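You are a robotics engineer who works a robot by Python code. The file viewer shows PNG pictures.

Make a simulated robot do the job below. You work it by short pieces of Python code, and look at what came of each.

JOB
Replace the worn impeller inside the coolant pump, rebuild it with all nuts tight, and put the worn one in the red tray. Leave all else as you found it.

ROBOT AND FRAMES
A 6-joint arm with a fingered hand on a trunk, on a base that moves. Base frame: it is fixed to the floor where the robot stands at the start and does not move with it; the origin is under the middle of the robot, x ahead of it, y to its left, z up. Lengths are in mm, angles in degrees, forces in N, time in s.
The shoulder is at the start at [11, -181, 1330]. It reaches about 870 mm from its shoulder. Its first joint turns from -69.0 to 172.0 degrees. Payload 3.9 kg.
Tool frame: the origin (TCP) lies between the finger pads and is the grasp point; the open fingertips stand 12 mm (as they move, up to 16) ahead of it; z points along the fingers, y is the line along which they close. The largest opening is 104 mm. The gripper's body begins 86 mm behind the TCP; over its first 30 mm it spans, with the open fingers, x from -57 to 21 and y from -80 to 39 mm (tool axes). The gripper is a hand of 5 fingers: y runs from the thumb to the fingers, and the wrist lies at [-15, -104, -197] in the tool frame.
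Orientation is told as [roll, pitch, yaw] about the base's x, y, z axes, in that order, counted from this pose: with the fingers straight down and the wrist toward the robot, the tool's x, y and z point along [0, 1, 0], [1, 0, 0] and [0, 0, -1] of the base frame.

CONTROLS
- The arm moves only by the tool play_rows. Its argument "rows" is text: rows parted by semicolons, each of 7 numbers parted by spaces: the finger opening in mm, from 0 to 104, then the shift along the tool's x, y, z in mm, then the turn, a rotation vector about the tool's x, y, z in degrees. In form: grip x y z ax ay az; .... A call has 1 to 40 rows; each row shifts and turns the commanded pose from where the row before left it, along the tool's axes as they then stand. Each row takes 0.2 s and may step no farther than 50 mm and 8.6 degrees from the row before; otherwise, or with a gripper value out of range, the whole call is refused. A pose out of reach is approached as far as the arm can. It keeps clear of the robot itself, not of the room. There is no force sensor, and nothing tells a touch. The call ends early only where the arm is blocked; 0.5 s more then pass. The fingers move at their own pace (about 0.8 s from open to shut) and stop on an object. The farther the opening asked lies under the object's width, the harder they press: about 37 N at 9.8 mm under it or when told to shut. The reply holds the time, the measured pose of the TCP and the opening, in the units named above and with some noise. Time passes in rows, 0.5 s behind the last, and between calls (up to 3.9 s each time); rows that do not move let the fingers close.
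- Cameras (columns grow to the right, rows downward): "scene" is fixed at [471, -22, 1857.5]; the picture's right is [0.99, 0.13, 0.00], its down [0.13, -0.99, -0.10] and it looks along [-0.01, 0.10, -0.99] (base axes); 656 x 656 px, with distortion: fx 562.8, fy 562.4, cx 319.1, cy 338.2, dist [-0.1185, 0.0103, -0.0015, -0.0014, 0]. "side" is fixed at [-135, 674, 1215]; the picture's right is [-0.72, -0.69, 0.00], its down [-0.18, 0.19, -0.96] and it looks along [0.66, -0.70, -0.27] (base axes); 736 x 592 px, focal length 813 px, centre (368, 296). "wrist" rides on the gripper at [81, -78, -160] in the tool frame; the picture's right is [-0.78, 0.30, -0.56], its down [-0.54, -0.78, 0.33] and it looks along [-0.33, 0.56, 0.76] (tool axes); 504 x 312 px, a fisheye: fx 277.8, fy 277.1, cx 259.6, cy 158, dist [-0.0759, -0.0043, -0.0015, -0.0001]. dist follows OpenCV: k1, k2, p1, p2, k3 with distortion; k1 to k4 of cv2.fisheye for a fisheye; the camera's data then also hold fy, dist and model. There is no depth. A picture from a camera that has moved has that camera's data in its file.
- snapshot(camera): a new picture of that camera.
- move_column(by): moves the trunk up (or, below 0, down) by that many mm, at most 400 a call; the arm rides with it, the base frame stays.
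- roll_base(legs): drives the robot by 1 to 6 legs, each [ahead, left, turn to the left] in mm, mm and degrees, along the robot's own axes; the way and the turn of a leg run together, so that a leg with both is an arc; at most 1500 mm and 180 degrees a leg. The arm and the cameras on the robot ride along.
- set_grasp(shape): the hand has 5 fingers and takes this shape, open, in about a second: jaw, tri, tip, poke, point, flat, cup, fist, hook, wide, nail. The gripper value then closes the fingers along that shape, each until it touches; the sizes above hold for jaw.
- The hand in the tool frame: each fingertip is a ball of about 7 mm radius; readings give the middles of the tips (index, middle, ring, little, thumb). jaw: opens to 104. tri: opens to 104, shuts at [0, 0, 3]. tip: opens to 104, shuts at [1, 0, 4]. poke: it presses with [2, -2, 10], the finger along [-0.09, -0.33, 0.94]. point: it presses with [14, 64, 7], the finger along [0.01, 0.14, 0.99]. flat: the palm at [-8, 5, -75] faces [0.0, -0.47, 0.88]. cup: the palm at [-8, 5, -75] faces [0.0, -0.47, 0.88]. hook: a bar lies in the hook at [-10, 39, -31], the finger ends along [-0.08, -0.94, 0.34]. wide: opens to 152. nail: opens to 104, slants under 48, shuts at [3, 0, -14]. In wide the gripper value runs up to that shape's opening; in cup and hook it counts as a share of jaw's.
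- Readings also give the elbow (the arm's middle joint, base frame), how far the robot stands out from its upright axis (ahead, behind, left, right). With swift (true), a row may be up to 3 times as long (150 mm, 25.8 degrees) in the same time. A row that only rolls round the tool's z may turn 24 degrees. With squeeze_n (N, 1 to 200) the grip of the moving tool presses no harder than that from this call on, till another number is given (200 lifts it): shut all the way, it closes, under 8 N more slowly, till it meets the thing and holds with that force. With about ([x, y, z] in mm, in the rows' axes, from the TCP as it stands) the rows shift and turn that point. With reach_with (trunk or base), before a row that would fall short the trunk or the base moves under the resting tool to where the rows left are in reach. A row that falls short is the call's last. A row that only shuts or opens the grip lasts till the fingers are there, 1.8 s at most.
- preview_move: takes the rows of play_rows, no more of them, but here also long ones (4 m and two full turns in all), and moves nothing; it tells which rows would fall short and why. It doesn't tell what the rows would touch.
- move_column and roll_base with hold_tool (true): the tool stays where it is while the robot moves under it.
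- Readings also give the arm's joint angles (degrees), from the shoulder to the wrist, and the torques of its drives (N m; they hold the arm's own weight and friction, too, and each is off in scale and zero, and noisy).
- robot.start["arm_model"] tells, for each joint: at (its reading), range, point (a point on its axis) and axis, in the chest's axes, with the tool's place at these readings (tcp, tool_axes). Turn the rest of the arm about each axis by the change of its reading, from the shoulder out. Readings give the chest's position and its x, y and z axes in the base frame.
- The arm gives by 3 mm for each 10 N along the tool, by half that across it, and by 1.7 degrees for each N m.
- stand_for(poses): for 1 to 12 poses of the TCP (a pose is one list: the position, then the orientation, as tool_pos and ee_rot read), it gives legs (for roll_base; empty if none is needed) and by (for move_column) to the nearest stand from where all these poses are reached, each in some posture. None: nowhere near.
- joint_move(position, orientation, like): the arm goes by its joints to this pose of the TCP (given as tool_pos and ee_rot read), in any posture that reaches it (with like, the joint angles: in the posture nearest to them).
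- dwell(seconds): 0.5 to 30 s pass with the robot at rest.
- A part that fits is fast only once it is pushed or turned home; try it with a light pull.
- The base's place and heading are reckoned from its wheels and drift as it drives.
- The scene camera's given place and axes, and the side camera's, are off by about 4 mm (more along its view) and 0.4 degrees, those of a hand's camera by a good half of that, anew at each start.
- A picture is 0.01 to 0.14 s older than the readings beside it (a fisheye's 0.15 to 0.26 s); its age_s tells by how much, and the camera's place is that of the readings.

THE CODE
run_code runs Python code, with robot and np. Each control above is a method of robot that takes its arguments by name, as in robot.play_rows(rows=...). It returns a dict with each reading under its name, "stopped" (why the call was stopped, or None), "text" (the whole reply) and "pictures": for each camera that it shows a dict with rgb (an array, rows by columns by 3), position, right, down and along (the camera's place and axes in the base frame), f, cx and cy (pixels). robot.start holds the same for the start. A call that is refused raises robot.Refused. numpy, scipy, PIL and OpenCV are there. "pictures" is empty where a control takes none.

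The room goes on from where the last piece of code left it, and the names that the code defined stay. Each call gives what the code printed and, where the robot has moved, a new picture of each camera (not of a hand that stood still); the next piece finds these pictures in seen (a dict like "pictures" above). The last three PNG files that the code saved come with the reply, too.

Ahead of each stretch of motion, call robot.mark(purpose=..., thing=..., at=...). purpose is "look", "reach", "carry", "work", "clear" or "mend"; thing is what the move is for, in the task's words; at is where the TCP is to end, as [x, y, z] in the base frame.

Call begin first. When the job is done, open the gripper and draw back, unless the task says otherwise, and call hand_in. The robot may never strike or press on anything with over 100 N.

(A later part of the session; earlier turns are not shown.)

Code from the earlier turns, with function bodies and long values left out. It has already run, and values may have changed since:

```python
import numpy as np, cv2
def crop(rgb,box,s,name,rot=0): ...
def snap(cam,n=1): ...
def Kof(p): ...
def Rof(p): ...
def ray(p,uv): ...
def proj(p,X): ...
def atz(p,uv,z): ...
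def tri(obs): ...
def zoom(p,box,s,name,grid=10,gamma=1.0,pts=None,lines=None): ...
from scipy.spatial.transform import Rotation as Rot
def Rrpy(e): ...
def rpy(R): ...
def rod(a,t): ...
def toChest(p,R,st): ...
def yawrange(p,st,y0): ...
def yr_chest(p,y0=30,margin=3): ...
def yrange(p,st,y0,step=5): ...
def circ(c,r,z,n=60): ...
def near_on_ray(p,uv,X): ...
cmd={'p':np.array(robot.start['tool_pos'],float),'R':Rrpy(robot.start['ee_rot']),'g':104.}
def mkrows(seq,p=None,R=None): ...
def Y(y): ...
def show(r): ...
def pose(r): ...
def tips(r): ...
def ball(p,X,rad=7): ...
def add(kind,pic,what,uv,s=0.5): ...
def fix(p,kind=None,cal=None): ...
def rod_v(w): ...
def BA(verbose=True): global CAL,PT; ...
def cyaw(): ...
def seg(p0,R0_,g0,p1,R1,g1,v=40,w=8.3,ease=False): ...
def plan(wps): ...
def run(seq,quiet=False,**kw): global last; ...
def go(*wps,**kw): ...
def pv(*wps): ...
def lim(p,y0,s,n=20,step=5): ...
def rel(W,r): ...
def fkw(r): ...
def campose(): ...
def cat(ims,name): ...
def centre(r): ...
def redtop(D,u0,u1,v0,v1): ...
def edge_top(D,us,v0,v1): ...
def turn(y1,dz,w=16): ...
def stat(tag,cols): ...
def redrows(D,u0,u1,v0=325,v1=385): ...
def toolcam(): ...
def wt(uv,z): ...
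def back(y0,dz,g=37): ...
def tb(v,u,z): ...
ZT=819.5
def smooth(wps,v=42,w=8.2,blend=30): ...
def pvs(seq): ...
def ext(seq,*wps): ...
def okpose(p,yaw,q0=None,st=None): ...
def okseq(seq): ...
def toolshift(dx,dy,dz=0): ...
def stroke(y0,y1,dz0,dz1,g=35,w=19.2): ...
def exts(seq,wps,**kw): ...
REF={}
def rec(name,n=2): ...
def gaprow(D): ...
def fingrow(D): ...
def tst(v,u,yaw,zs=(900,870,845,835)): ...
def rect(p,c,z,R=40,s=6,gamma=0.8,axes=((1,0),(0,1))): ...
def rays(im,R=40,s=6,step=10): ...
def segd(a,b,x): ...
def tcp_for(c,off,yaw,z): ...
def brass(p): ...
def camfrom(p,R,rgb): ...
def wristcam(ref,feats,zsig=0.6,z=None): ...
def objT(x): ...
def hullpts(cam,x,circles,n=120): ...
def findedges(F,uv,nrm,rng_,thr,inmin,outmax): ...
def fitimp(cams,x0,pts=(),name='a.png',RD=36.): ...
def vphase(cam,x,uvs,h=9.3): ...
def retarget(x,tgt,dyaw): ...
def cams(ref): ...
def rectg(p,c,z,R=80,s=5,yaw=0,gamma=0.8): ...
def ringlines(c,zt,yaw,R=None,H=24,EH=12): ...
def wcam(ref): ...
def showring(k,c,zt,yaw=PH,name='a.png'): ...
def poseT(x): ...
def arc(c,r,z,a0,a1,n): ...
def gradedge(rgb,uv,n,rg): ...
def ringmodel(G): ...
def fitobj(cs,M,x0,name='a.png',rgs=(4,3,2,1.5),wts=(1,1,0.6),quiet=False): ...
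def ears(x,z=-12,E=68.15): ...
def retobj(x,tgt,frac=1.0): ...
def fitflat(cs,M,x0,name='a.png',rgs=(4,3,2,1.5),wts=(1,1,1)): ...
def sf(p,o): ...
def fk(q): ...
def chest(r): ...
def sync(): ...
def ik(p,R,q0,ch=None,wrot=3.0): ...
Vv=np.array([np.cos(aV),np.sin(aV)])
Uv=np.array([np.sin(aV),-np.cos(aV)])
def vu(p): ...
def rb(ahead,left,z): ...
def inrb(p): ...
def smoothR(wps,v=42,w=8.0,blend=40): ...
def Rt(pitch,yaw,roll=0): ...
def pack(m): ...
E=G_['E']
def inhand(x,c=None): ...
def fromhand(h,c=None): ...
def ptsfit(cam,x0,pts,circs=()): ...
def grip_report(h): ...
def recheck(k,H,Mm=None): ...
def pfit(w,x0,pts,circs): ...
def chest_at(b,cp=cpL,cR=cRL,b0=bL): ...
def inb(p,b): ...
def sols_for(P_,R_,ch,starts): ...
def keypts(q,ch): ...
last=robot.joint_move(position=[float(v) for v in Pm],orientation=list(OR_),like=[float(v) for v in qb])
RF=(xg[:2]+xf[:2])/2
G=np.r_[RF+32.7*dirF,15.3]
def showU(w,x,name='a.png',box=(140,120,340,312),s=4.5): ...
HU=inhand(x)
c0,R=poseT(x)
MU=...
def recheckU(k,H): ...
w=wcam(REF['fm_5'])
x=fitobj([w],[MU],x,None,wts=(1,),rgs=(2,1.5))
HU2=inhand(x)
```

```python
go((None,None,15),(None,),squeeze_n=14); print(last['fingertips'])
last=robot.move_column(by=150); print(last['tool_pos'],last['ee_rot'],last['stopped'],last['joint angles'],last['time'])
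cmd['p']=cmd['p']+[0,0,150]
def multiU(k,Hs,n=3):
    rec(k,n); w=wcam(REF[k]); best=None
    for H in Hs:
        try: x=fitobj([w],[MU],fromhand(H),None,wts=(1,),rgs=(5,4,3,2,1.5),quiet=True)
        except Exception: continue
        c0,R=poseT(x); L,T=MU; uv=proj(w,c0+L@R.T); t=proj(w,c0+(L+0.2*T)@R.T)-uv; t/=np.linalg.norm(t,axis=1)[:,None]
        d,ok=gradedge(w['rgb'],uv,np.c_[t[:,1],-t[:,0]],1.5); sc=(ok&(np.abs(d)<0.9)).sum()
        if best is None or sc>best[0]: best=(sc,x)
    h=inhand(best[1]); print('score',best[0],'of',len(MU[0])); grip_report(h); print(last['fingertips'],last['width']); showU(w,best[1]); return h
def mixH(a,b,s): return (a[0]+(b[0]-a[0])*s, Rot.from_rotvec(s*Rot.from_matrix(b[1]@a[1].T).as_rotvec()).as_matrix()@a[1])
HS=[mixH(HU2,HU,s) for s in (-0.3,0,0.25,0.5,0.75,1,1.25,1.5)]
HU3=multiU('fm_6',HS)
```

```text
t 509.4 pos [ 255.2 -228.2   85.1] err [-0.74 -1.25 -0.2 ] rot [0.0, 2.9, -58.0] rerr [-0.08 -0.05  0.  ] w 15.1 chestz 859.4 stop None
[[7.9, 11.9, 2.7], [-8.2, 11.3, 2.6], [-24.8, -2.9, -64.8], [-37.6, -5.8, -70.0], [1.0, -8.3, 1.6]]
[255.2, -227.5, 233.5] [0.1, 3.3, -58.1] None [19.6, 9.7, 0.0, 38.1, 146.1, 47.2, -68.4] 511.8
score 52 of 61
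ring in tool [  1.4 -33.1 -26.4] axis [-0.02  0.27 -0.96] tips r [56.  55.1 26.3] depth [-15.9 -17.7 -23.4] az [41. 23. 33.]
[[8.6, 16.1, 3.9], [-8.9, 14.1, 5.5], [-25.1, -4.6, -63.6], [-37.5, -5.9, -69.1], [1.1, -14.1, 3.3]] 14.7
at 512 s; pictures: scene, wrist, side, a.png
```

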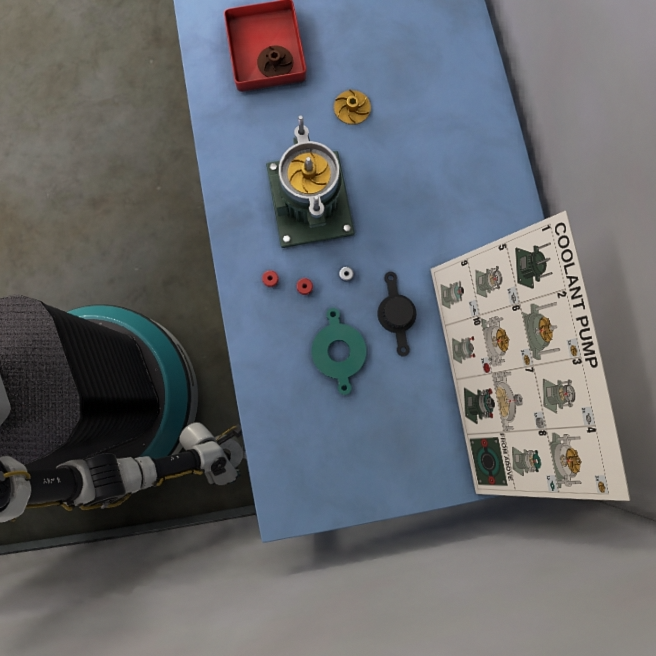

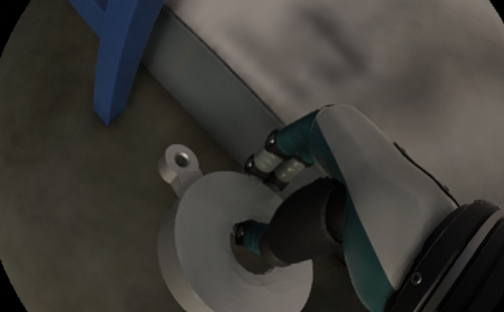

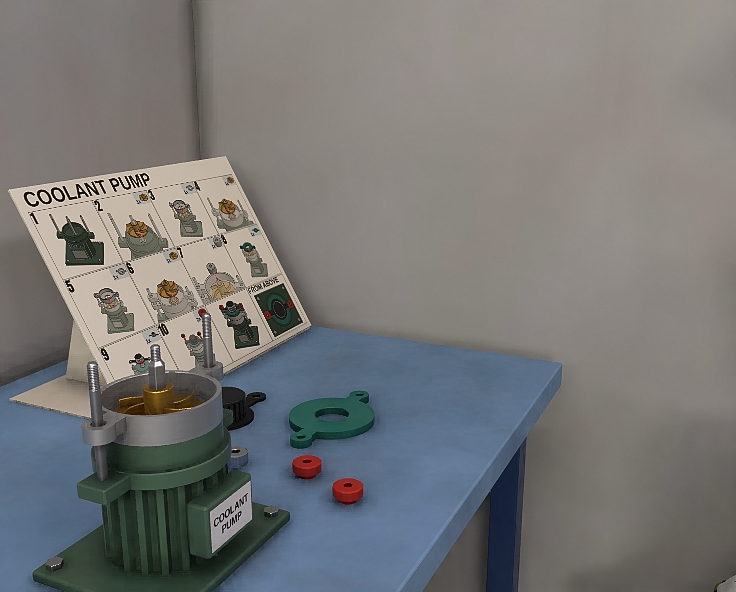

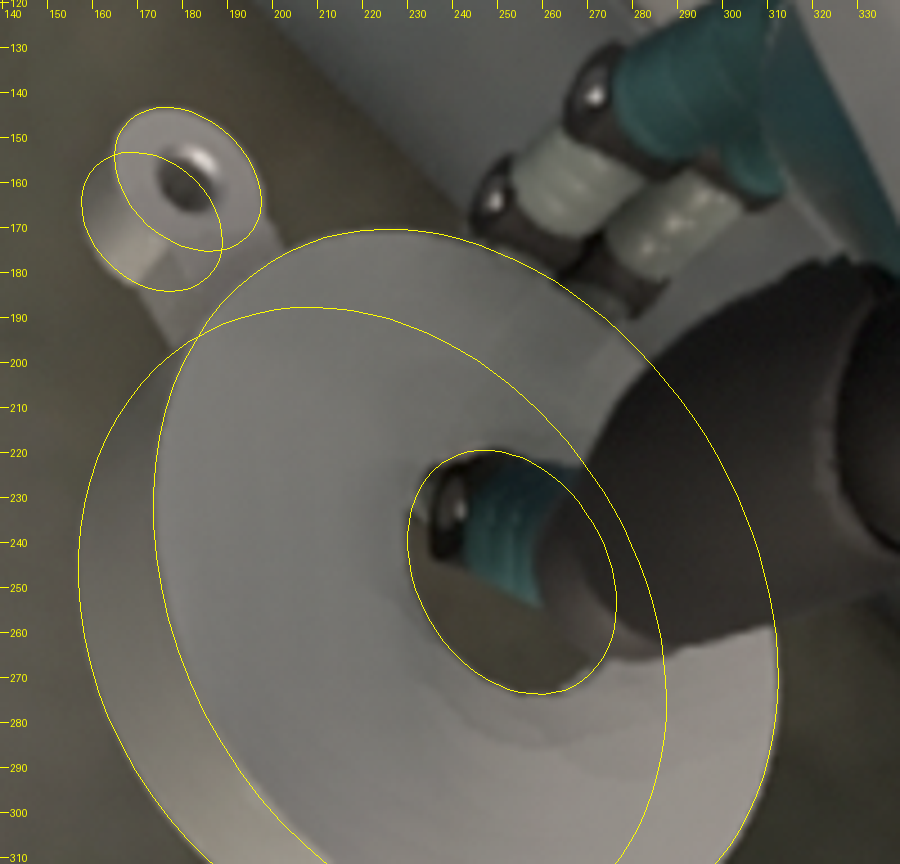

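```python
def ringpts(H,n=24):
    L=np.vstack([arc((0,0),50,0,0,360,n)[0],arc((0,0),50,-24,0,360,n)[0]]+[arc((0,k*E),12,z,0,360,9)[0] for k in(1,-1) for z in(-12,-24)])
    return H[0]+L@H[1].T
b=np.array(last['robot x, y, heading']); ch=chest(last); qa=np.array(last['joint angles']); RP=ringpts(HU3)
for (v_,u_,z_),OR_ in (((-390,545,340),(0,8,-12)),((-400,540,380),(0,10,0)),((-400,530,380),(0,15,-15))):
    Pm=np.array(tb(v_,u_,z_)); s_=sols_for(Pm,Rrpy(OR_),ch,([-10,15,0,80,-15,-36,60],)); qb=s_[0]; T=[]
    for s in np.linspace(0,1,15):
        q=qa+(qb-qa)*s; p,R,_=fk(q); P_=ch[0]+ch[1]@p; Rw=ch[1]@R; k=keypts(q,ch); W_=P_+np.vstack([RP,[[0,50,-45],[-57,39,-86],[21,39,-86]]])@Rw.T; VU=np.array([vu(x_) for x_ in W_])
        T.append([VU[:,0].max(),VU[:,1].max(),VU[:,2].min(),np.hypot(*(W_[:,:2]-b[:2]).T).min(),np.hypot(*inb(k['wr'],b)[:2]),np.degrees(np.arccos(-Rw[2,2]))])
    T=np.array(T); print((v_,u_,z_),OR_,np.round(qb),'max v,u',T[:,:2].max(0),'min z',T[:,2].min(),'min radial',T[:,3].min().round(),'wr',T[:,4].min().round(),'lean',T[:,5].max().round())
```

```text
(-390, 545, 340) (0, 8, -12) [-16.  13.   0.  81. -20. -33.  66.] max v,u [-206.  620.] min z 225.0 min radial 345.0 wr 363.0 lean 33.0
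(-400, 540, 380) (0, 10, 0) [-22.  17.   0.  95.  -8. -37.  48.] max v,u [-204.  611.] min z 225.0 min radial 340.0 wr 367.0 lean 33.0
(-400, 530, 380) (0, 15, -15) [-19.  14.   0.  96.  -8. -49.  59.] max v,u [-192.  611.] min z 225.0 min radial 330.0 wr 369.0 lean 38.0
at 512 s; pictures: none, as the robot has not moved
```

```python
Pm=np.array(tb(-390,545,340)); OR_=(0,8,-12); qb=sols_for(Pm,Rrpy(OR_),ch,([-10,15,0,80,-15,-36,60],))[0]
last=robot.joint_move(position=[float(v) for v in Pm],orientation=list(OR_),like=[float(v) for v in qb]); print(last['tool_pos'],last['ee_rot'],last['joint angles'],last['stopped'],last['time'],last['chest position'])
cmd['p'],cmd['R']=Pm.copy(),Rrpy(OR_)
HU4=multiU('fm_7',[HU3]+HS)
```

```text
Traceback (most recent call last):
  File "code159", line 2, in <module>
    last=robot.joint_move(position=[float(v) for v in Pm],orientation=list(OR_),like=[float(v) for v in qb]); print(last['tool_pos'],last['ee_rot'],last['joint angles'],last['stopped'],last['time'],last['chest position'])
Refused: it found no way there; nothing moved
at 512 s; pictures: scene, wrist, side
```

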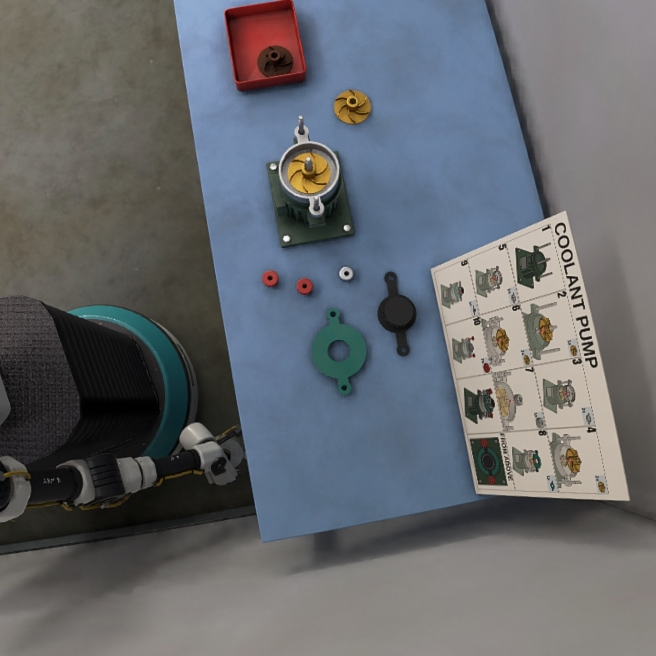

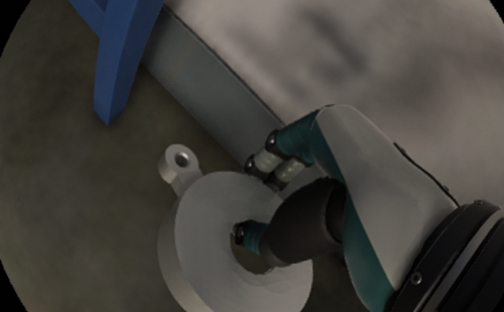

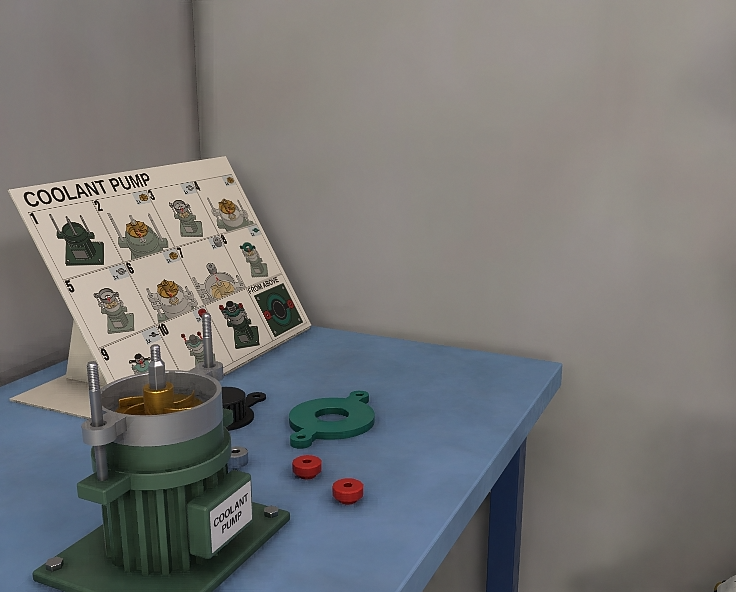

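```python
def sweep(qb):
    T=[]
    for s in np.linspace(0,1,15):
        q=qa+(qb-qa)*s; p,R,_=fk(q); P_=ch[0]+ch[1]@p; Rw=ch[1]@R; k=keypts(q,ch); W_=P_+np.vstack([RP,[[0,50,-45],[-57,39,-86],[21,39,-86]]])@Rw.T; VU=np.array([vu(x_) for x_ in W_])
        T.append([VU[:,0].max(),VU[:,1].max(),VU[:,2].min(),np.hypot(*(W_[:,:2]-b[:2]).T).min(),np.hypot(*inb(k['wr'],b)[:2]),np.hypot(*inb(k['cam'],b)[:2]),np.degrees(np.arccos(-Rw[2,2]))])
    T=np.array(T); print(np.round(qb),'max v,u',T[:,:2].max(0),'min z',T[:,2].min(),'min radial ring, wr, cam',T[:,3:6].min(0).round(),'lean',T[:,6].max().round()); return T
done=False
for (v_,u_,z_),OR_ in (((-369,551,345),(0,8,-12)),((-370,555,300),(0,12,-12)),((-360,555,340),(0,14,-25))):
    Pm=np.array(tb(v_,u_,z_)); qb=sols_for(Pm,Rrpy(OR_),ch,([-10,15,0,70,-15,-30,60],))[0]; T=sweep(qb)
    if T[:,0].max()>-178 or T[:,1].max()>645: continue
    try:
        last=robot.joint_move(position=[float(v) for v in Pm],orientation=list(OR_),like=[float(v) for v in qb]); done=True; break
    except robot.Refused as e: print('refused',e)
if done:
    print(last['tool_pos'],last['ee_rot'],last['joint angles'],last['stopped'],last['time'],last['chest position'])
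    cmd['p'],cmd['R']=Pm.copy(),Rrpy(OR_); HU4=multiU('fm_7',[HU3]+HS)
```

```text
[-13.  14.   0.  81. -17. -35.  63.] max v,u [-197.  626.] min z 225.0 min radial ring, wr, cam [350. 369. 391.] lean 34.0
refused it found no way there; nothing moved
[ -6.  13.   0.  68. -12. -30.  58.] max v,u [-201.  633.] min z 225.0 min radial ring, wr, cam [350. 369. 403.] lean 31.0
refused it found no way there; nothing moved
[ -9.  15.   0.  80.  -9. -45.  68.] max v,u [-183.  637.] min z 225.0 min radial ring, wr, cam [350. 374. 424.] lean 38.0
refused it found no way there; nothing moved
at 512 s; pictures: scene, wrist, side
```

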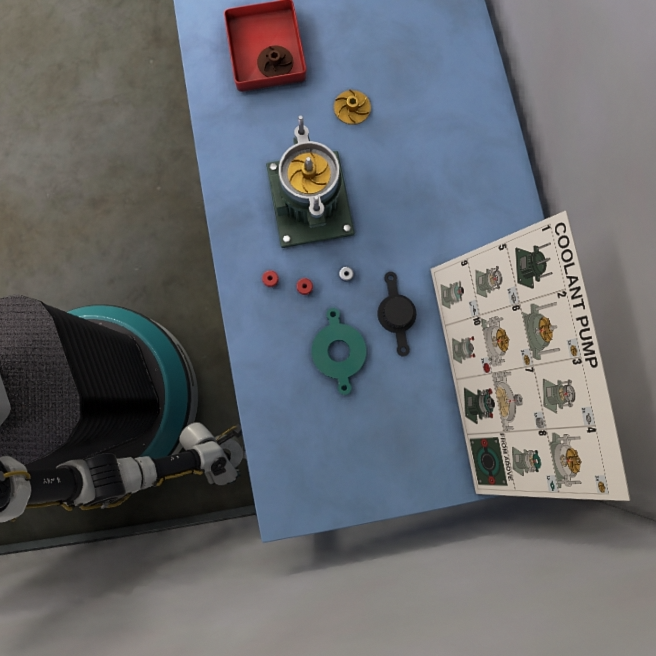

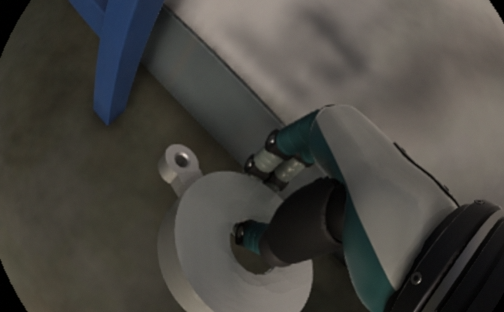

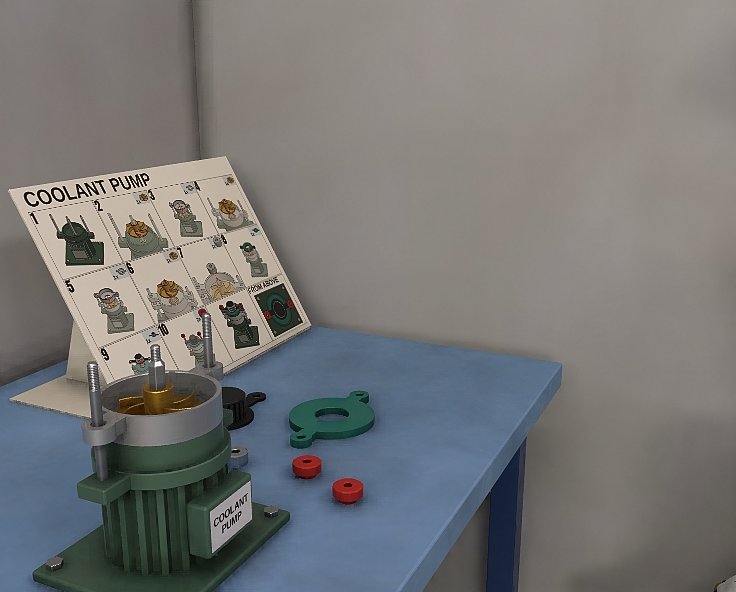

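```python
V3=np.r_[Vv,0]; U3=np.r_[Uv,0]; Z3=np.array([0,0,1.])
def ringR(psi,L,rho):
    # psi: heading of the open side from V (left +); L: lean toward the plate side; rho: turn in its own plane from ear-straight-down
    zh=np.cos(np.radians(psi))*V3-np.sin(np.radians(psi))*U3
    n=-zh*np.cos(np.radians(L))-Z3*np.sin(np.radians(L)); y=-Z3*np.cos(np.radians(L))+zh*np.sin(np.radians(L)); x=np.cross(y,n)
    return np.c_[x,y,n]@Rot.from_rotvec([0,0,np.radians(rho)]).as_matrix()
def toolfor(H,Rr,foot,gap=0):
    Rt_=Rr@H[1].T; P=ringpts(H,48)@Rt_.T; i=P[:,2].argmin(); return np.array([foot[0],foot[1],ZT+gap])-P[i],Rt_
HAND=np.array([[17,45,-45],[17,38,-20],[-17,45,-45],[24,45,-70],[21,39,-86],[21,39,-116],[-57,39,-86],[-57,20,-45],[21,-80,-116],[-57,-80,-116],[15,22,5],[-15,22,5]],float)
def clear(p,R): return (p+HAND@R.T)[:,2].min()-ZT,(p+R@[81,-78,-160])[2]-ZT,(p+R@[-15,-104,-197])[2]-ZT
def chest_h(d,b=None):
    # chest pose with the trunk d mm down, from the poses seen so far
    S_=[(0,REF['fl_8']['r']),(152,REF['in_hover']['r']),(307,REF['fm_6']['r']),(457,REF['fl_1']['r'])]; T=[]
    for dd,r in S_:
        bb=np.array(r['robot x, y, heading']); cp,cR=chest(r); T.append([dd,*inb(cp,bb),np.degrees(np.arcsin(-cR[2,0]))])
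    T=np.array(T); a_,l_,z_,bow=[np.polyval(np.polyfit(T[:,0],T[:,k],3),d) for k in (1,2,3,4)]
    b=np.array(last['robot x, y, heading']) if b is None else b; Rz=Rot.from_rotvec([0,0,np.radians(b[2])]).as_matrix()
    return np.r_[b[:2],0]+Rz@[a_,l_,z_],Rz@Rot.from_rotvec([0,np.radians(bow),0]).as_matrix()
for psi in (-15,-35):
  for L,rho in ((15,0),(20,10),(20,18)):
    p,R=toolfor(HU3,ringR(psi,L,rho),tb(45,490,0)); out=[]
    for d in (150,220):
        out+=[(d,np.round(q).astype(int).tolist()) for q in sols_for(p,R,chest_h(d),([40,10,0,50,20,25,-110],[40,10,0,50,80,25,-160],[40,10,0,50,-60,25,-40]))]
    print(psi,L,rho,'tcp',vu(p),'tool z',np.round(R[:,2],2),'down in tool',np.round(-R[2],2),'clear hand,cam,wrist',np.round(clear(p,R)),out)
```

```text
-15 15 0 tcp [ 43. 455. 878.] tool z [0.95 0.29 0.12] down in tool [ 0.79  0.6  -0.12] clear hand,cam,wrist [  5.  22. 110.] [(150, [26, 26, 0, 58, -84, 31, -22]), (150, [24, 23, 0, 82, 58, -35, -161]), (220, [26, 27, 0, 95, 49, -41, -145]), (220, [28, 34, 0, 73, -98, 34, 3])]
-15 20 10 tcp [ 43. 445. 871.] tool z [0.95 0.27 0.16] down in tool [ 0.67  0.73 -0.16] clear hand,cam,wrist [-10.  28. 105.] [(150, [25, 24, 0, 60, -98, 25, -19]), (150, [24, 17, 0, 82, 40, -33, -160]), (220, [26, 21, 0, 95, 34, -42, -147]), (220, [27, 32, 0, 77, -116, 31, 9])]
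-15 20 18 tcp [ 47. 439. 865.] tool z [0.96 0.24 0.14] down in tool [ 0.57  0.81 -0.14] clear hand,cam,wrist [-15.  40. 111.] [(150, [25, 13, 0, 80, 26, -35, -156]), (150, [26, 24, 0, 63, -120, 26, -3]), (220, [28, 16, 0, 94, 22, -47, -148]), (220, [29, 31, 0, 80, -133, 36, 19])]
-35 15 0 tcp [ 55. 456. 878.] tool z [ 0.99 -0.05  0.12] down in tool [ 0.79  0.6  -0.12] clear hand,cam,wrist [  5.  22. 110.] [(150, [27, 10, 0, 76, 8, -24, -123]), (150, [27, 23, 0, 65, -136, 17, 32]), (220, [29, 12, 0, 90, 7, -38, -120]), (220, [30, 30, 0, 82, -150, 31, 54])]
-35 20 10 tcp [ 58. 447. 871.] tool z [ 0.98 -0.07  0.16] down in tool [ 0.67  0.73 -0.16] clear hand,cam,wrist [-10.  28. 105.] [(150, [29, 6, 0, 69, -12, -23, -117]), (220, [31, 7, 0, 86, -6, -38, -122])]
-35 20 18 tcp [ 64. 442. 865.] tool z [ 0.99 -0.1   0.14] down in tool [ 0.57  0.81 -0.14] clear hand,cam,wrist [-15.  40. 111.] [(150, [32, 4, 0, 64, -22, -27, -114]), (220, [34, 4, 0, 82, -15, -43, -123])]
at 512 s; pictures: none, as the robot has not moved
```

```python
Pm=np.array(tb(-375,548,345)); OR_=(0,8,-12); qa=np.array(last['joint angles']); ch=chest(last)
qb=sols_for(Pm,Rrpy(OR_),ch,([-10,15,0,70,-15,-30,60],))[0]; sweep(qb)
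def jrows(qs,n,ch,g=None):
    qs=np.array(qs,float); s=np.linspace(0,1,n+1)[1:]; s=0.5*s+0.5*(3*s**2-2*s**3); k=np.linspace(0,1,len(qs))
    p0,R0,_=fk(qs[0]); dp=cmd['p']-(ch[0]+ch[1]@p0); dR=cmd['R']@(ch[1]@R0).T; out=[]; Q=[]
    for t in s:
        q=np.array([np.interp(t,k,qs[:,j]) for j in range(7)]); p,R,_=fk(q); out.append((ch[0]+ch[1]@p+dp,dR@ch[1]@R,cmd['g'] if g is None else g)); Q.append(q)
    return out,np.array(Q),dp
seq,Q,dp=jrows([qa,qb],22,ch); print(dp)
rows=np.array([[float(v) for v in r.split()] for r in mkrows(seq)]); print(np.linalg.norm(rows[:,1:4],axis=1).max(),np.linalg.norm(rows[:,4:],axis=1).max())
q=qa.copy()
for (p,R,g),qq in zip(seq,Q):
    q,e,er=ik(p,R,q,ch); print(np.round(q[4:]),np.round(qq[4:]),round(e,1),end=' | ')
print(); print(robot.preview_move(rows=';'.join(mkrows(seq)))['text'][:600])
```

```text
[-14.  13.   0.  81. -18. -35.  64.] max v,u [-199.  623.] min z 225.0 min radial ring, wr, cam [350. 367. 384.] lean 34.0
[ 0.95 -1.5  -0.8 ]
16.073565783608814 6.237268632983511
[141.  45. -65.] [142.  45. -65.] 0.0 | [136.  42. -60.] [137.  43. -61.] 0.0 | [130.  39. -56.] [131.  40. -56.] 0.0 | [123.  36. -50.] [124.  36. -51.] 0.0 | [116.  32. -44.] [117.  32. -45.] 0.0 | [108.  28. -38.] [109.  29. -38.] 0.0 | [ 99.  24. -31.] [100.  24. -32.] 0.0 | [ 90.  20. -23.] [ 92.  20. -24.] 0.0 | [ 81.  16. -16.] [ 83.  15. -17.] 0.0 | [71. 11. -8.] [ 73.  11. -10.] 0.0 | [56.  7.  5.] [64.  6. -2.] 0.0 | [59.  1.  2.] [55.  2.  5.] 0.0 | [47. -3. 11.] [45. -3. 13.] 0.0 | [37. -8. 19.] [36. -8. 20.] 0.0 | [ 28. -12.  27.] [ 28. -12.  27.] 0.0 | [ 20. -16.  34.] [ 19. -16.  34.] 0.0 | [ 12. -20.  40.] [ 11. -20.  40.] 0.0 | [  4. -24.  46.] [  4. -24.  46.] 0.0 | [ -3. -27.  52.] [ -3. -27.  52.] 0.0 | [ -9. -30.  56.] [ -9. -30.  56.] 0.0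 | [-14. -32.  61.] [-14. -33.  61.] 0.0 | [-18. -35.  64.] [-18. -35.  64.] 0.0 | 
every row is in reach
fingertips at the last pose, as now bent (base frame): [[244.0, -286.0, 338.0], [238.0, -303.0, 337.0], [225.0, -317.0, 407.0], [223.0, -329.0, 413.0], [213.0, -288.0, 343.0]]
at 512 s; pictures: scene, wrist, side
```

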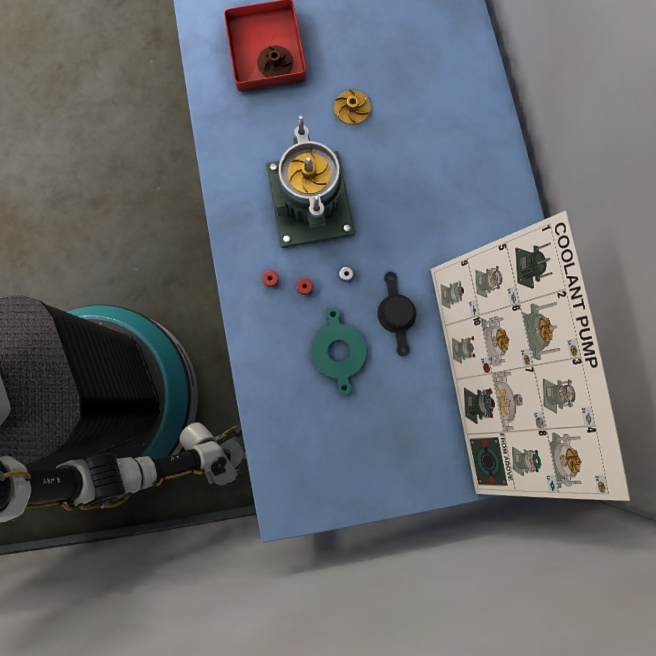

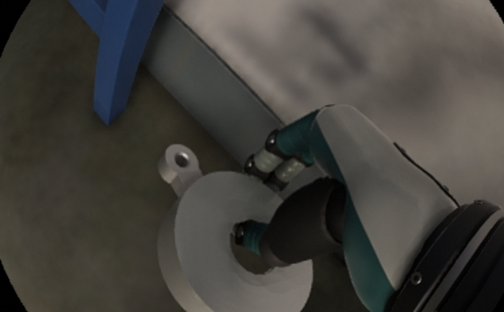

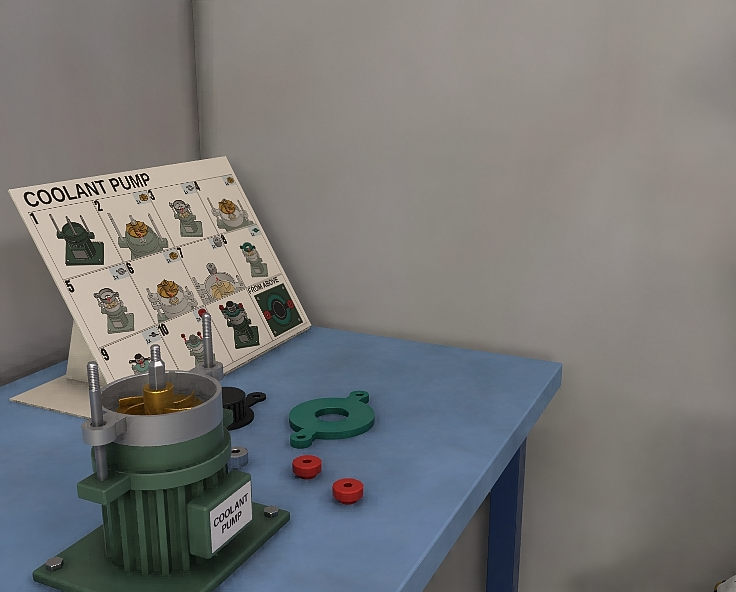

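```python
run(ext(seq,(None,))); print(last['joint angles'])
HU4=multiU('fm_7',[HU3]+HS)
```

```text
t 516.7 pos [ 227.2 -293.5  344.9] err [ 0.09 -1.24  0.68] rot [-0.1, 8.1, -12.0] rerr [ 0.05  0.16 -0.01] w 13.4 chestz 1039.3 stop None
[-14.0, 13.3, 0.0, 81.5, -18.2, -35.3, 63.7]
score 34 of 61
ring in tool [ -1.5 -33.1 -31.1] axis [-0.06  0.31 -0.95] tips r [57.5 56.8 26.1] depth [-19.5 -19.9 -26.9] az [35. 18. 27.]
[[7.9, 15.2, 4.4], [-8.9, 14.1, 5.5], [-24.6, -7.0, -57.0], [-36.5, -7.4, -63.8], [0.0, -16.5, 2.5]] 13.4
at 517 s; pictures: scene, wrist, side, a.png
```

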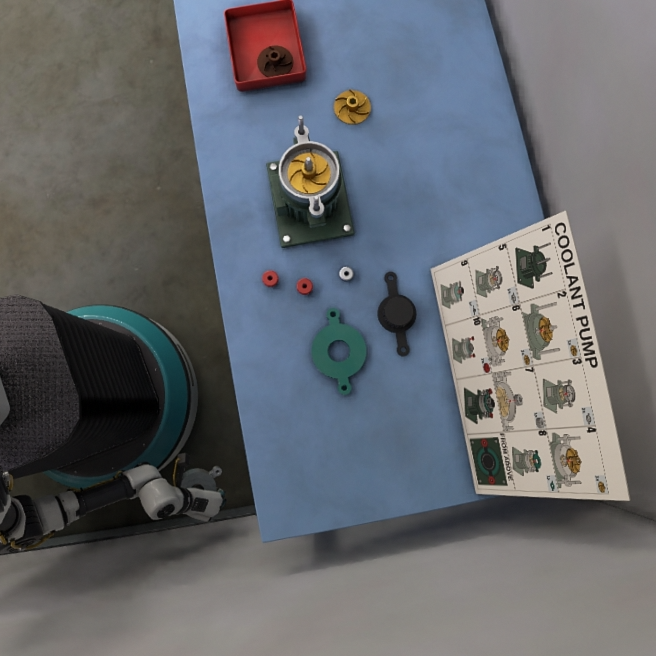

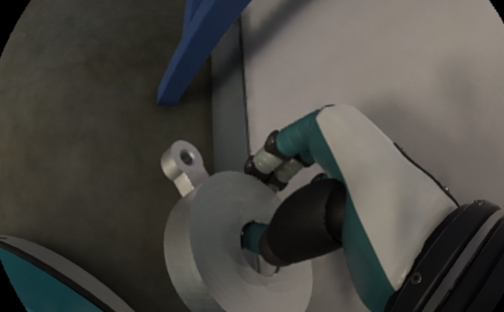

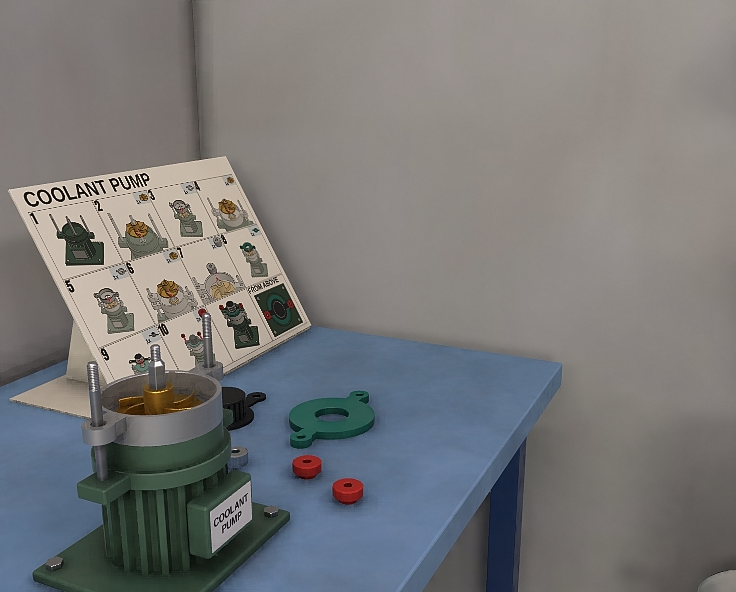

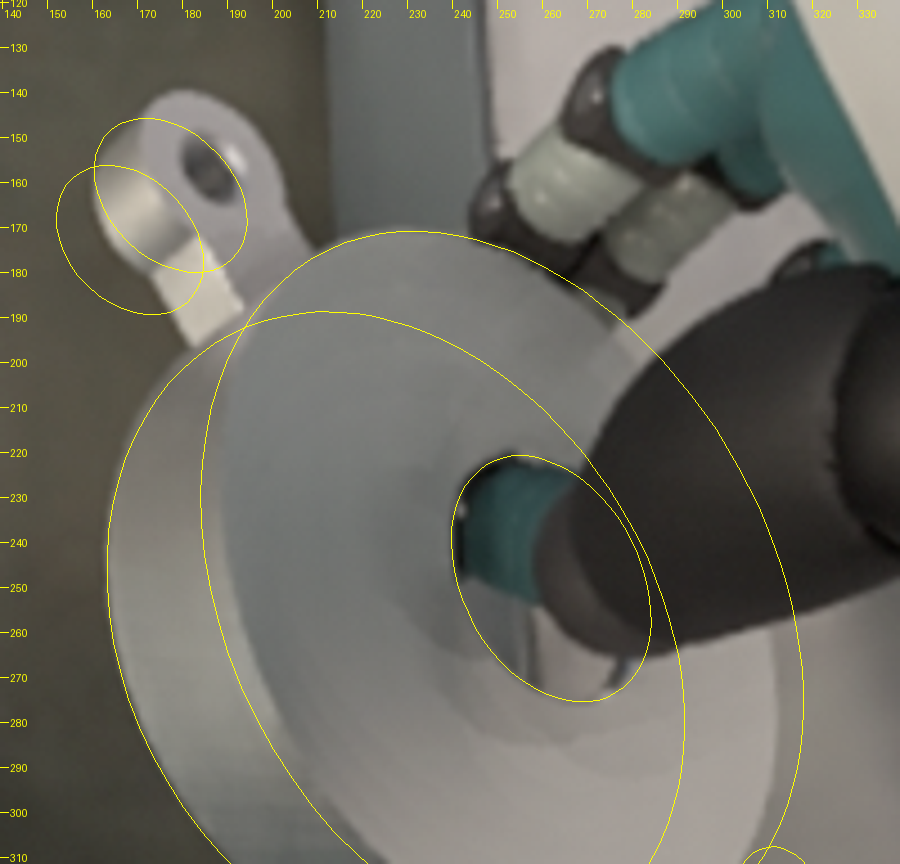

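```python
last=robot.move_column(by=155); print(last['tool_pos'],last['ee_rot'],last['stopped'],last['joint angles'],last['time'],last['chest position'])
cmd['p']=cmd['p']+[0,0,155]
def rotH(H,ax,deg,piv=(0,-15,-15)):
    Rr=Rot.from_rotvec(np.radians(deg)*np.array(ax,float)).as_matrix(); return (np.array(piv)+Rr@(H[0]-piv),Rr@H[1])
HS2=[rotH(h,(0,1,0),d) for h in HS[2:] for d in (0,8,16)]
HU5=multiU('fm_8',HS2)
ch=chest(last); q=np.array(last['joint angles']); b=np.array(last['robot x, y, heading'])
for P_,o in ((tb(-390,530,650),(0,5,-5)),(tb(-400,505,800),(0,-5,0)),(tb(-370,490,930),(0,-20,0)),(tb(-250,470,970),(0,-30,0))):
    q,e,er=ik(P_,Rrpy(o),q,ch); k=keypts(q,ch); W_=np.array([vu(x_) for x_ in P_+ringpts(HU5)@Rrpy(o).T]); print(vu(P_),np.round(q),round(e,1),'ring max v, min z',W_[:,0].max(),W_[:,2].min(),{n:(vu(v).tolist(),round(np.hypot(*inb(v,b)[:2]))) for n,v in k.items() if n!='fe'})
```

```text
[227.9, -292.5, 498.4] [0.0, 8.0, -12.0] None [-15.5, 11.8, 0.0, 73.2, -17.8, -35.1, 60.9] 519.2 [-192.5, -113.4, 1200.3]
score 55 of 61
ring in tool [ -1.5 -33.2 -29. ] axis [-0.15  0.31 -0.94] tips r [56.9 56.7 25.9] depth [-17.7 -16.5 -24.6] az [39. 22. 28.]
[[7.9, 15.2, 4.4], [-8.9, 14.1, 5.5], [-24.6, -7.0, -57.0], [-36.5, -7.4, -63.8], [0.0, -16.5, 2.5]] 13.3
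[-390.  530.  650.] [-32.  18.   0. 113. -11. -55.  53.] 0.0 ring max v, min z -354.0 639.0 {'elbow': ([-775.0, 544.0, 925.0], 312), 'wr': ([-476.0, 509.0, 856.0], 352), 'cam': ([-416.0, 430.0, 816.0], 344)}
[-400.  505.  800.] [-43.  22.   0. 142. -18. -66.  53.] 0.0 ring max v, min z -371.0 789.0 {'elbow': ([-814.0, 572.0, 965.0], 349), 'wr': ([-520.0, 481.0, 987.0], 302), 'cam': ([-461.0, 399.0, 953.0], 289)}
[-370.  490.  930.] [-66.  68.   0. 144. -52. -71. 116.] 30.5 ring max v, min z -343.0 911.0 {'elbow': ([-685.0, 734.0, 1127.0], 493), 'wr': ([-551.0, 480.0, 1020.0], 283), 'cam': ([-488.0, 395.0, 1008.0], 265)}
[-250.  470.  970.] [-50. 111.   0. 144. -15. -90. 135.] 13.0 ring max v, min z -224.0 937.0 {'elbow': ([-466.0, 691.0, 1246.0], 509), 'wr': ([-430.0, 436.0, 1075.0], 336), 'cam': ([-362.0, 356.0, 1059.0], 360)}
at 519 s; pictures: scene, wrist, side, a.png
```

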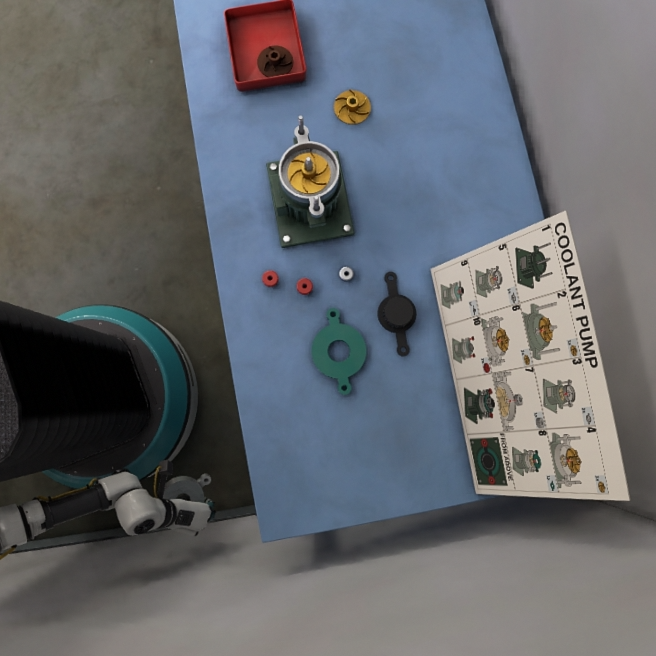

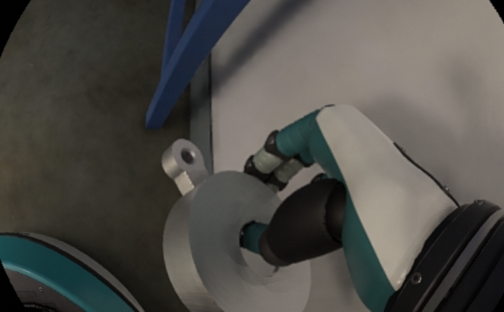

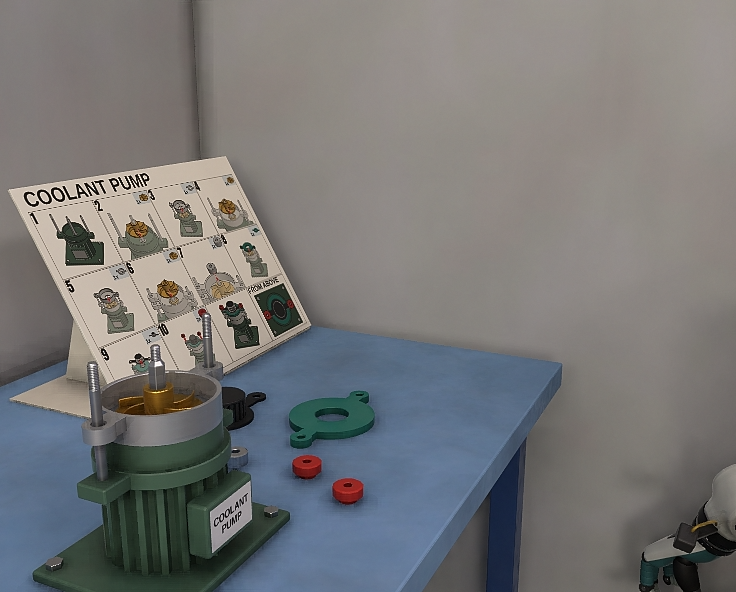

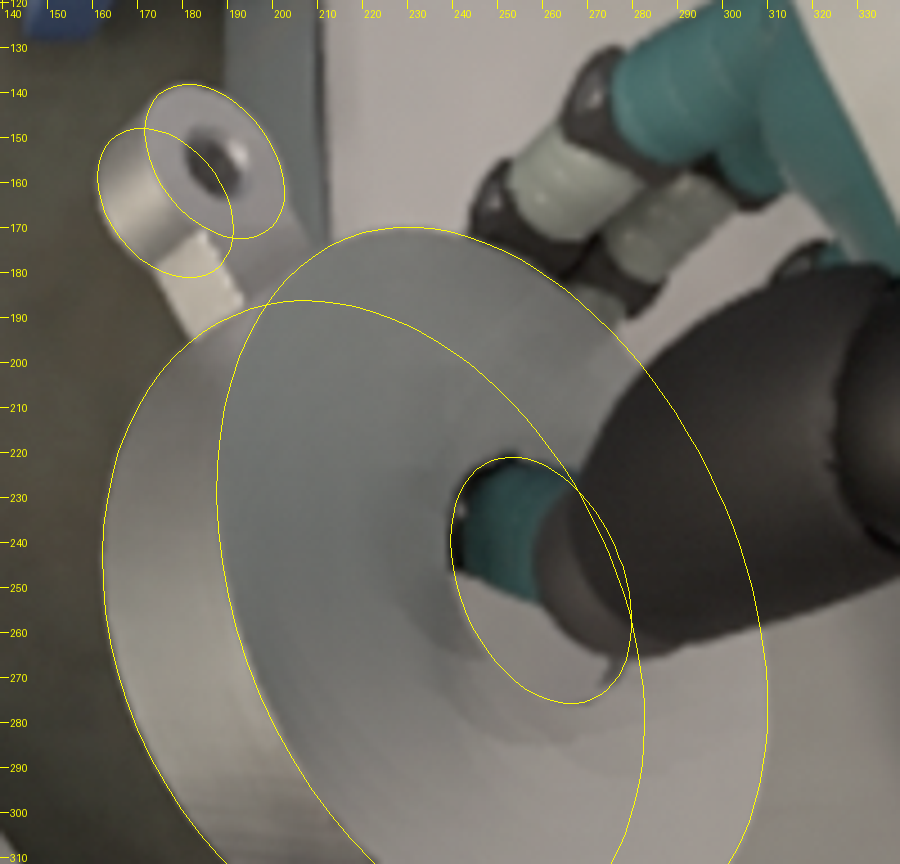

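```python
from scipy.spatial.transform import Slerp
def smoothQ(wps,v=36,w=7.5):
    """flowing path through (pos,R) with a spline in position and eased slerp in turn"""
    from scipy.interpolate import PchipInterpolator
    from scipy.spatial.transform import RotationSpline
    P=np.array([cmd['p']]+[a[0] for a in wps]); Rs=Rot.from_matrix(np.array([cmd['R']]+[a[1] for a in wps]))
    c=np.r_[0,np.cumsum([max(np.linalg.norm(P[i+1]-P[i])/v,np.degrees((Rs[i].inv()*Rs[i+1]).magnitude())/w,1e-3) for i in range(len(P)-1)])]
    n=int(np.ceil(c[-1]*1.08+1)); sp=np.ones(n); sp[0]=sp[-1]=.5; s=np.minimum(np.cumsum(sp)/sp.sum()*c[-1],c[-1])
    return [(p,R,cmd['g']) for p,R in zip(PchipInterpolator(c,P)(s),Slerp(c,Rs)(s).as_matrix())]
def audit(seq,H,every=3):
    ch=chest(last); q=np.array(last['joint angles']); b=np.array(last['robot x, y, heading']); RP=ringpts(H); worst=1e9
    for i,(p,R,g) in enumerate(seq):
        q,e,er=ik(p,R,q,ch); k=keypts(q,ch)
        W_=np.vstack([p+np.vstack([RP,HAND])@R.T]); VU=np.array([vu(x_) for x_ in W_])
        gap=lambda A:np.hypot(np.maximum(-204-A[:,0],0),np.maximum(A[:,2]-ZT,0)).min()
        gs=[gap(VU),gap(vu(k['cam'])[None])-28,gap(vu(k['wr'])[None])-55,gap(vu(k['fe'])[None])-50,gap(vu(k['elbow'])[None])-70]; worst=min(worst,*gs)
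        if i%every==0 or i==len(seq)-1: print(i,vu(p),np.round(q).astype(int).tolist(),round(e,1),'gaps',np.round(gs),'elbow u',vu(k['elbow'])[1],'cam r',round(np.hypot(*inb(k['cam'],b)[:2])))
    rows=np.array([[float(v) for v in r.split()] for r in mkrows(seq)]); print('worst',round(worst),'steps',np.linalg.norm(rows[:,1:4],axis=1).max().round(1),np.linalg.norm(rows[:,4:],axis=1).max().round(1))
FOOT=tb(55,520,0); PSI=-35
pF,RFl=toolfor(HU5,ringR(PSI,4,4),FOOT,gap=35); print(vu(pF),np.round(RFl[:,2],2),clear(pF,RFl))
Ra=Rrpy((0,-45,5)); half=Slerp([0,1],Rot.from_matrix([Ra,RFl]))
wps=[(np.array(tb(-335,525,650)),Rrpy((0,-8,-3))),(np.array(tb(-295,505,800)),Rrpy((0,-30,3))),(np.array(tb(-275,490,915)),Ra),(np.array(tb(-150,480,965)),half(0.3).as_matrix()),(np.array(tb(0,482,955)),half(0.75).as_matrix()),(pF,RFl)]
seq=smoothQ(wps); audit(seq,HU5); pvs(seq)
```

```text
[ 78. 489. 911.] [ 1.    0.06 -0.01] (np.float64(45.384748707996096), np.float64(78.2624751981889), np.float64(169.7365121625138))
0 [-370.  547.  515.] [-17, 12, 0, 77, -19, -36, 61] 0.0 gaps [109. 151. 190. 221. 441.] elbow u 498.0 cam r 381
3 [-345.  531.  611.] [-25, 13, 0, 98, -25, -41, 60] 0.0 gaps [ 95. 162. 200. 229. 482.] elbow u 510.0 cam r 358
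6 [-319.  517.  706.] [-30, 14, 0, 112, -34, -41, 62] 0.0 gaps [ 81. 175. 216. 238. 506.] elbow u 520.0 cam r 338
9 [-295.  505.  802.] [-32, 17, 0, 121, -46, -39, 69] 0.0 gaps [ 66. 198. 240. 247. 515.] elbow u 538.0 cam r 323
12 [-278.  492.  906.] [-32, 20, 0, 132, -54, -41, 72] 0.0 gaps [105. 235. 270. 255. 508.] elbow u 555.0 cam r 312
15 [-229.  483.  947.] [-20, 18, 0, 132, -42, -39, 39] 0.0 gaps [110. 211. 248. 224. 451.] elbow u 531.0 cam r 342
18 [-154.  480.  965.] [-5, 18, 0, 125, -25, -38, 4] 0.0 gaps [ 94. 157. 205. 182. 371.] elbow u 514.0 cam r 405
21 [-98. 479. 964.] [4, 18, 0, 117, -10, -36, -27] 0.0 gaps [ 88. 110. 173. 157. 323.] elbow u 508.0 cam r 458
24 [-46. 480. 960.] [12, 19, 0, 109, 5, -37, -59] 0.0 gaps [ 74.  77. 153. 146. 280.] elbow u 503.0 cam r 514
27 [  4. 482. 954.] [20, 20, 0, 99, 17, -39, -90] 0.0 gaps [ 68.  68. 145. 147. 241.] elbow u 497.0 cam r 576
30 [ 54. 486. 929.] [29, 19, 0, 85, 26, -40, -120] 0.0 gaps [ 48.  56. 128. 140. 209.] elbow u 484.0 cam r 642
32 [ 78. 489. 911.] [34, 18, 0, 76, 28, -40, -135] 0.0 gaps [ 36.  50. 114. 132. 195.] elbow u 476.0 cam r 675
worst 36 steps 38.2 6.9
33 every row is in reach
at 519 s; pictures: scene, wrist, side
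```

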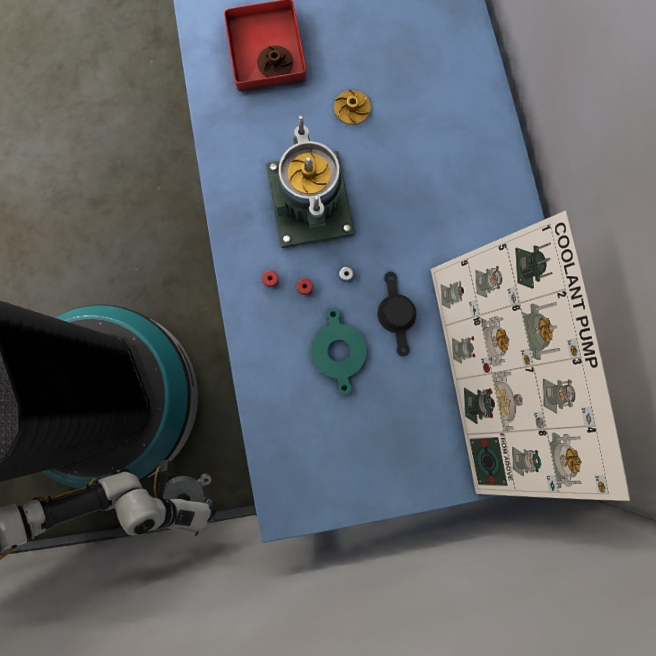

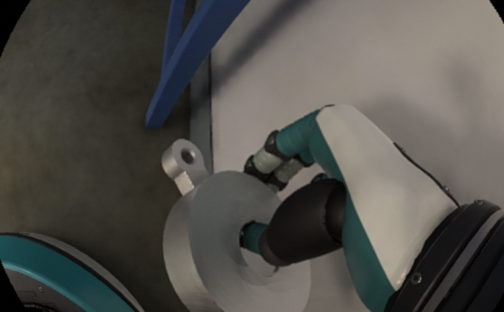

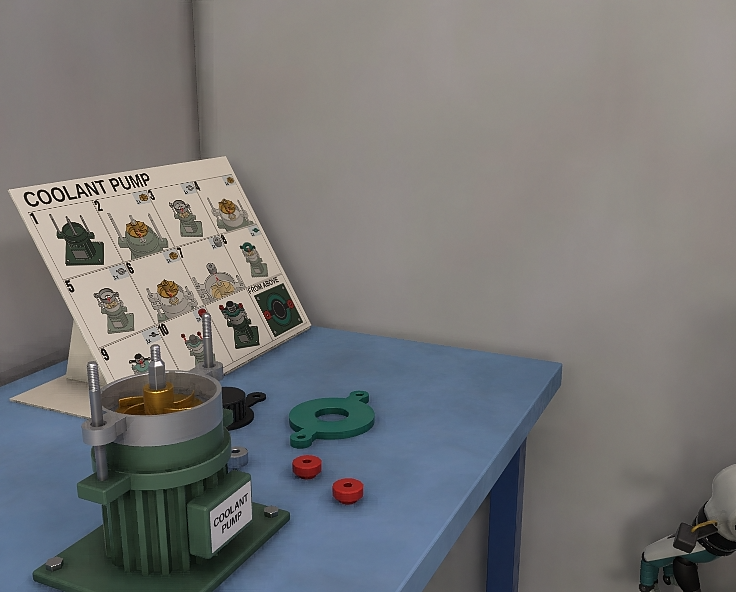

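```python
robot.mark(purpose='mend',thing='upper ring (ring 2), turn it right side up on the table',at=[float(v) for v in pF])
run(ext(seq,(None,))); print(last['joint angles'])
HS3=[rotH(rotH(h,(0,1,0),d),(0,0,1),e,piv=(0,-20,0)) for h in HS[1:] for d in (-16,-8,0,8,16) for e in(0,)]
HU6=multiU('fn_1',HS3)
zoom(REF['fn_1']['D'],(280,200,520,420),4.5,'b.png',gamma=0.8)
```

```text
t 527.0 pos [636.6 -91.1 910.5] err [-0.37 -0.89 -0.74] rot [-89.7, 38.4, 93.5] rerr [ 0.24 -0.15 -0.07] w 12.6 chestz 1200.8 stop None
[33.4, 17.8, 0.0, 76.9, 27.7, -40.1, -134.2]
score 29 of 61
ring in tool [  1.5 -34.7 -44.2] axis [-0.18  0.56 -0.81] tips r [69.6 67.7 44.2] depth [-11.9 -11.4 -27.6] az [36. 20. 25.]
[[9.1, 16.2, 4.1], [-9.3, 12.1, 4.8], [-24.6, -7.0, -57.0], [-36.5, -7.4, -63.8], [1.4, -14.6, 3.9]] 12.6
at 527 s; pictures: scene, wrist, side, a.png, b.png
```

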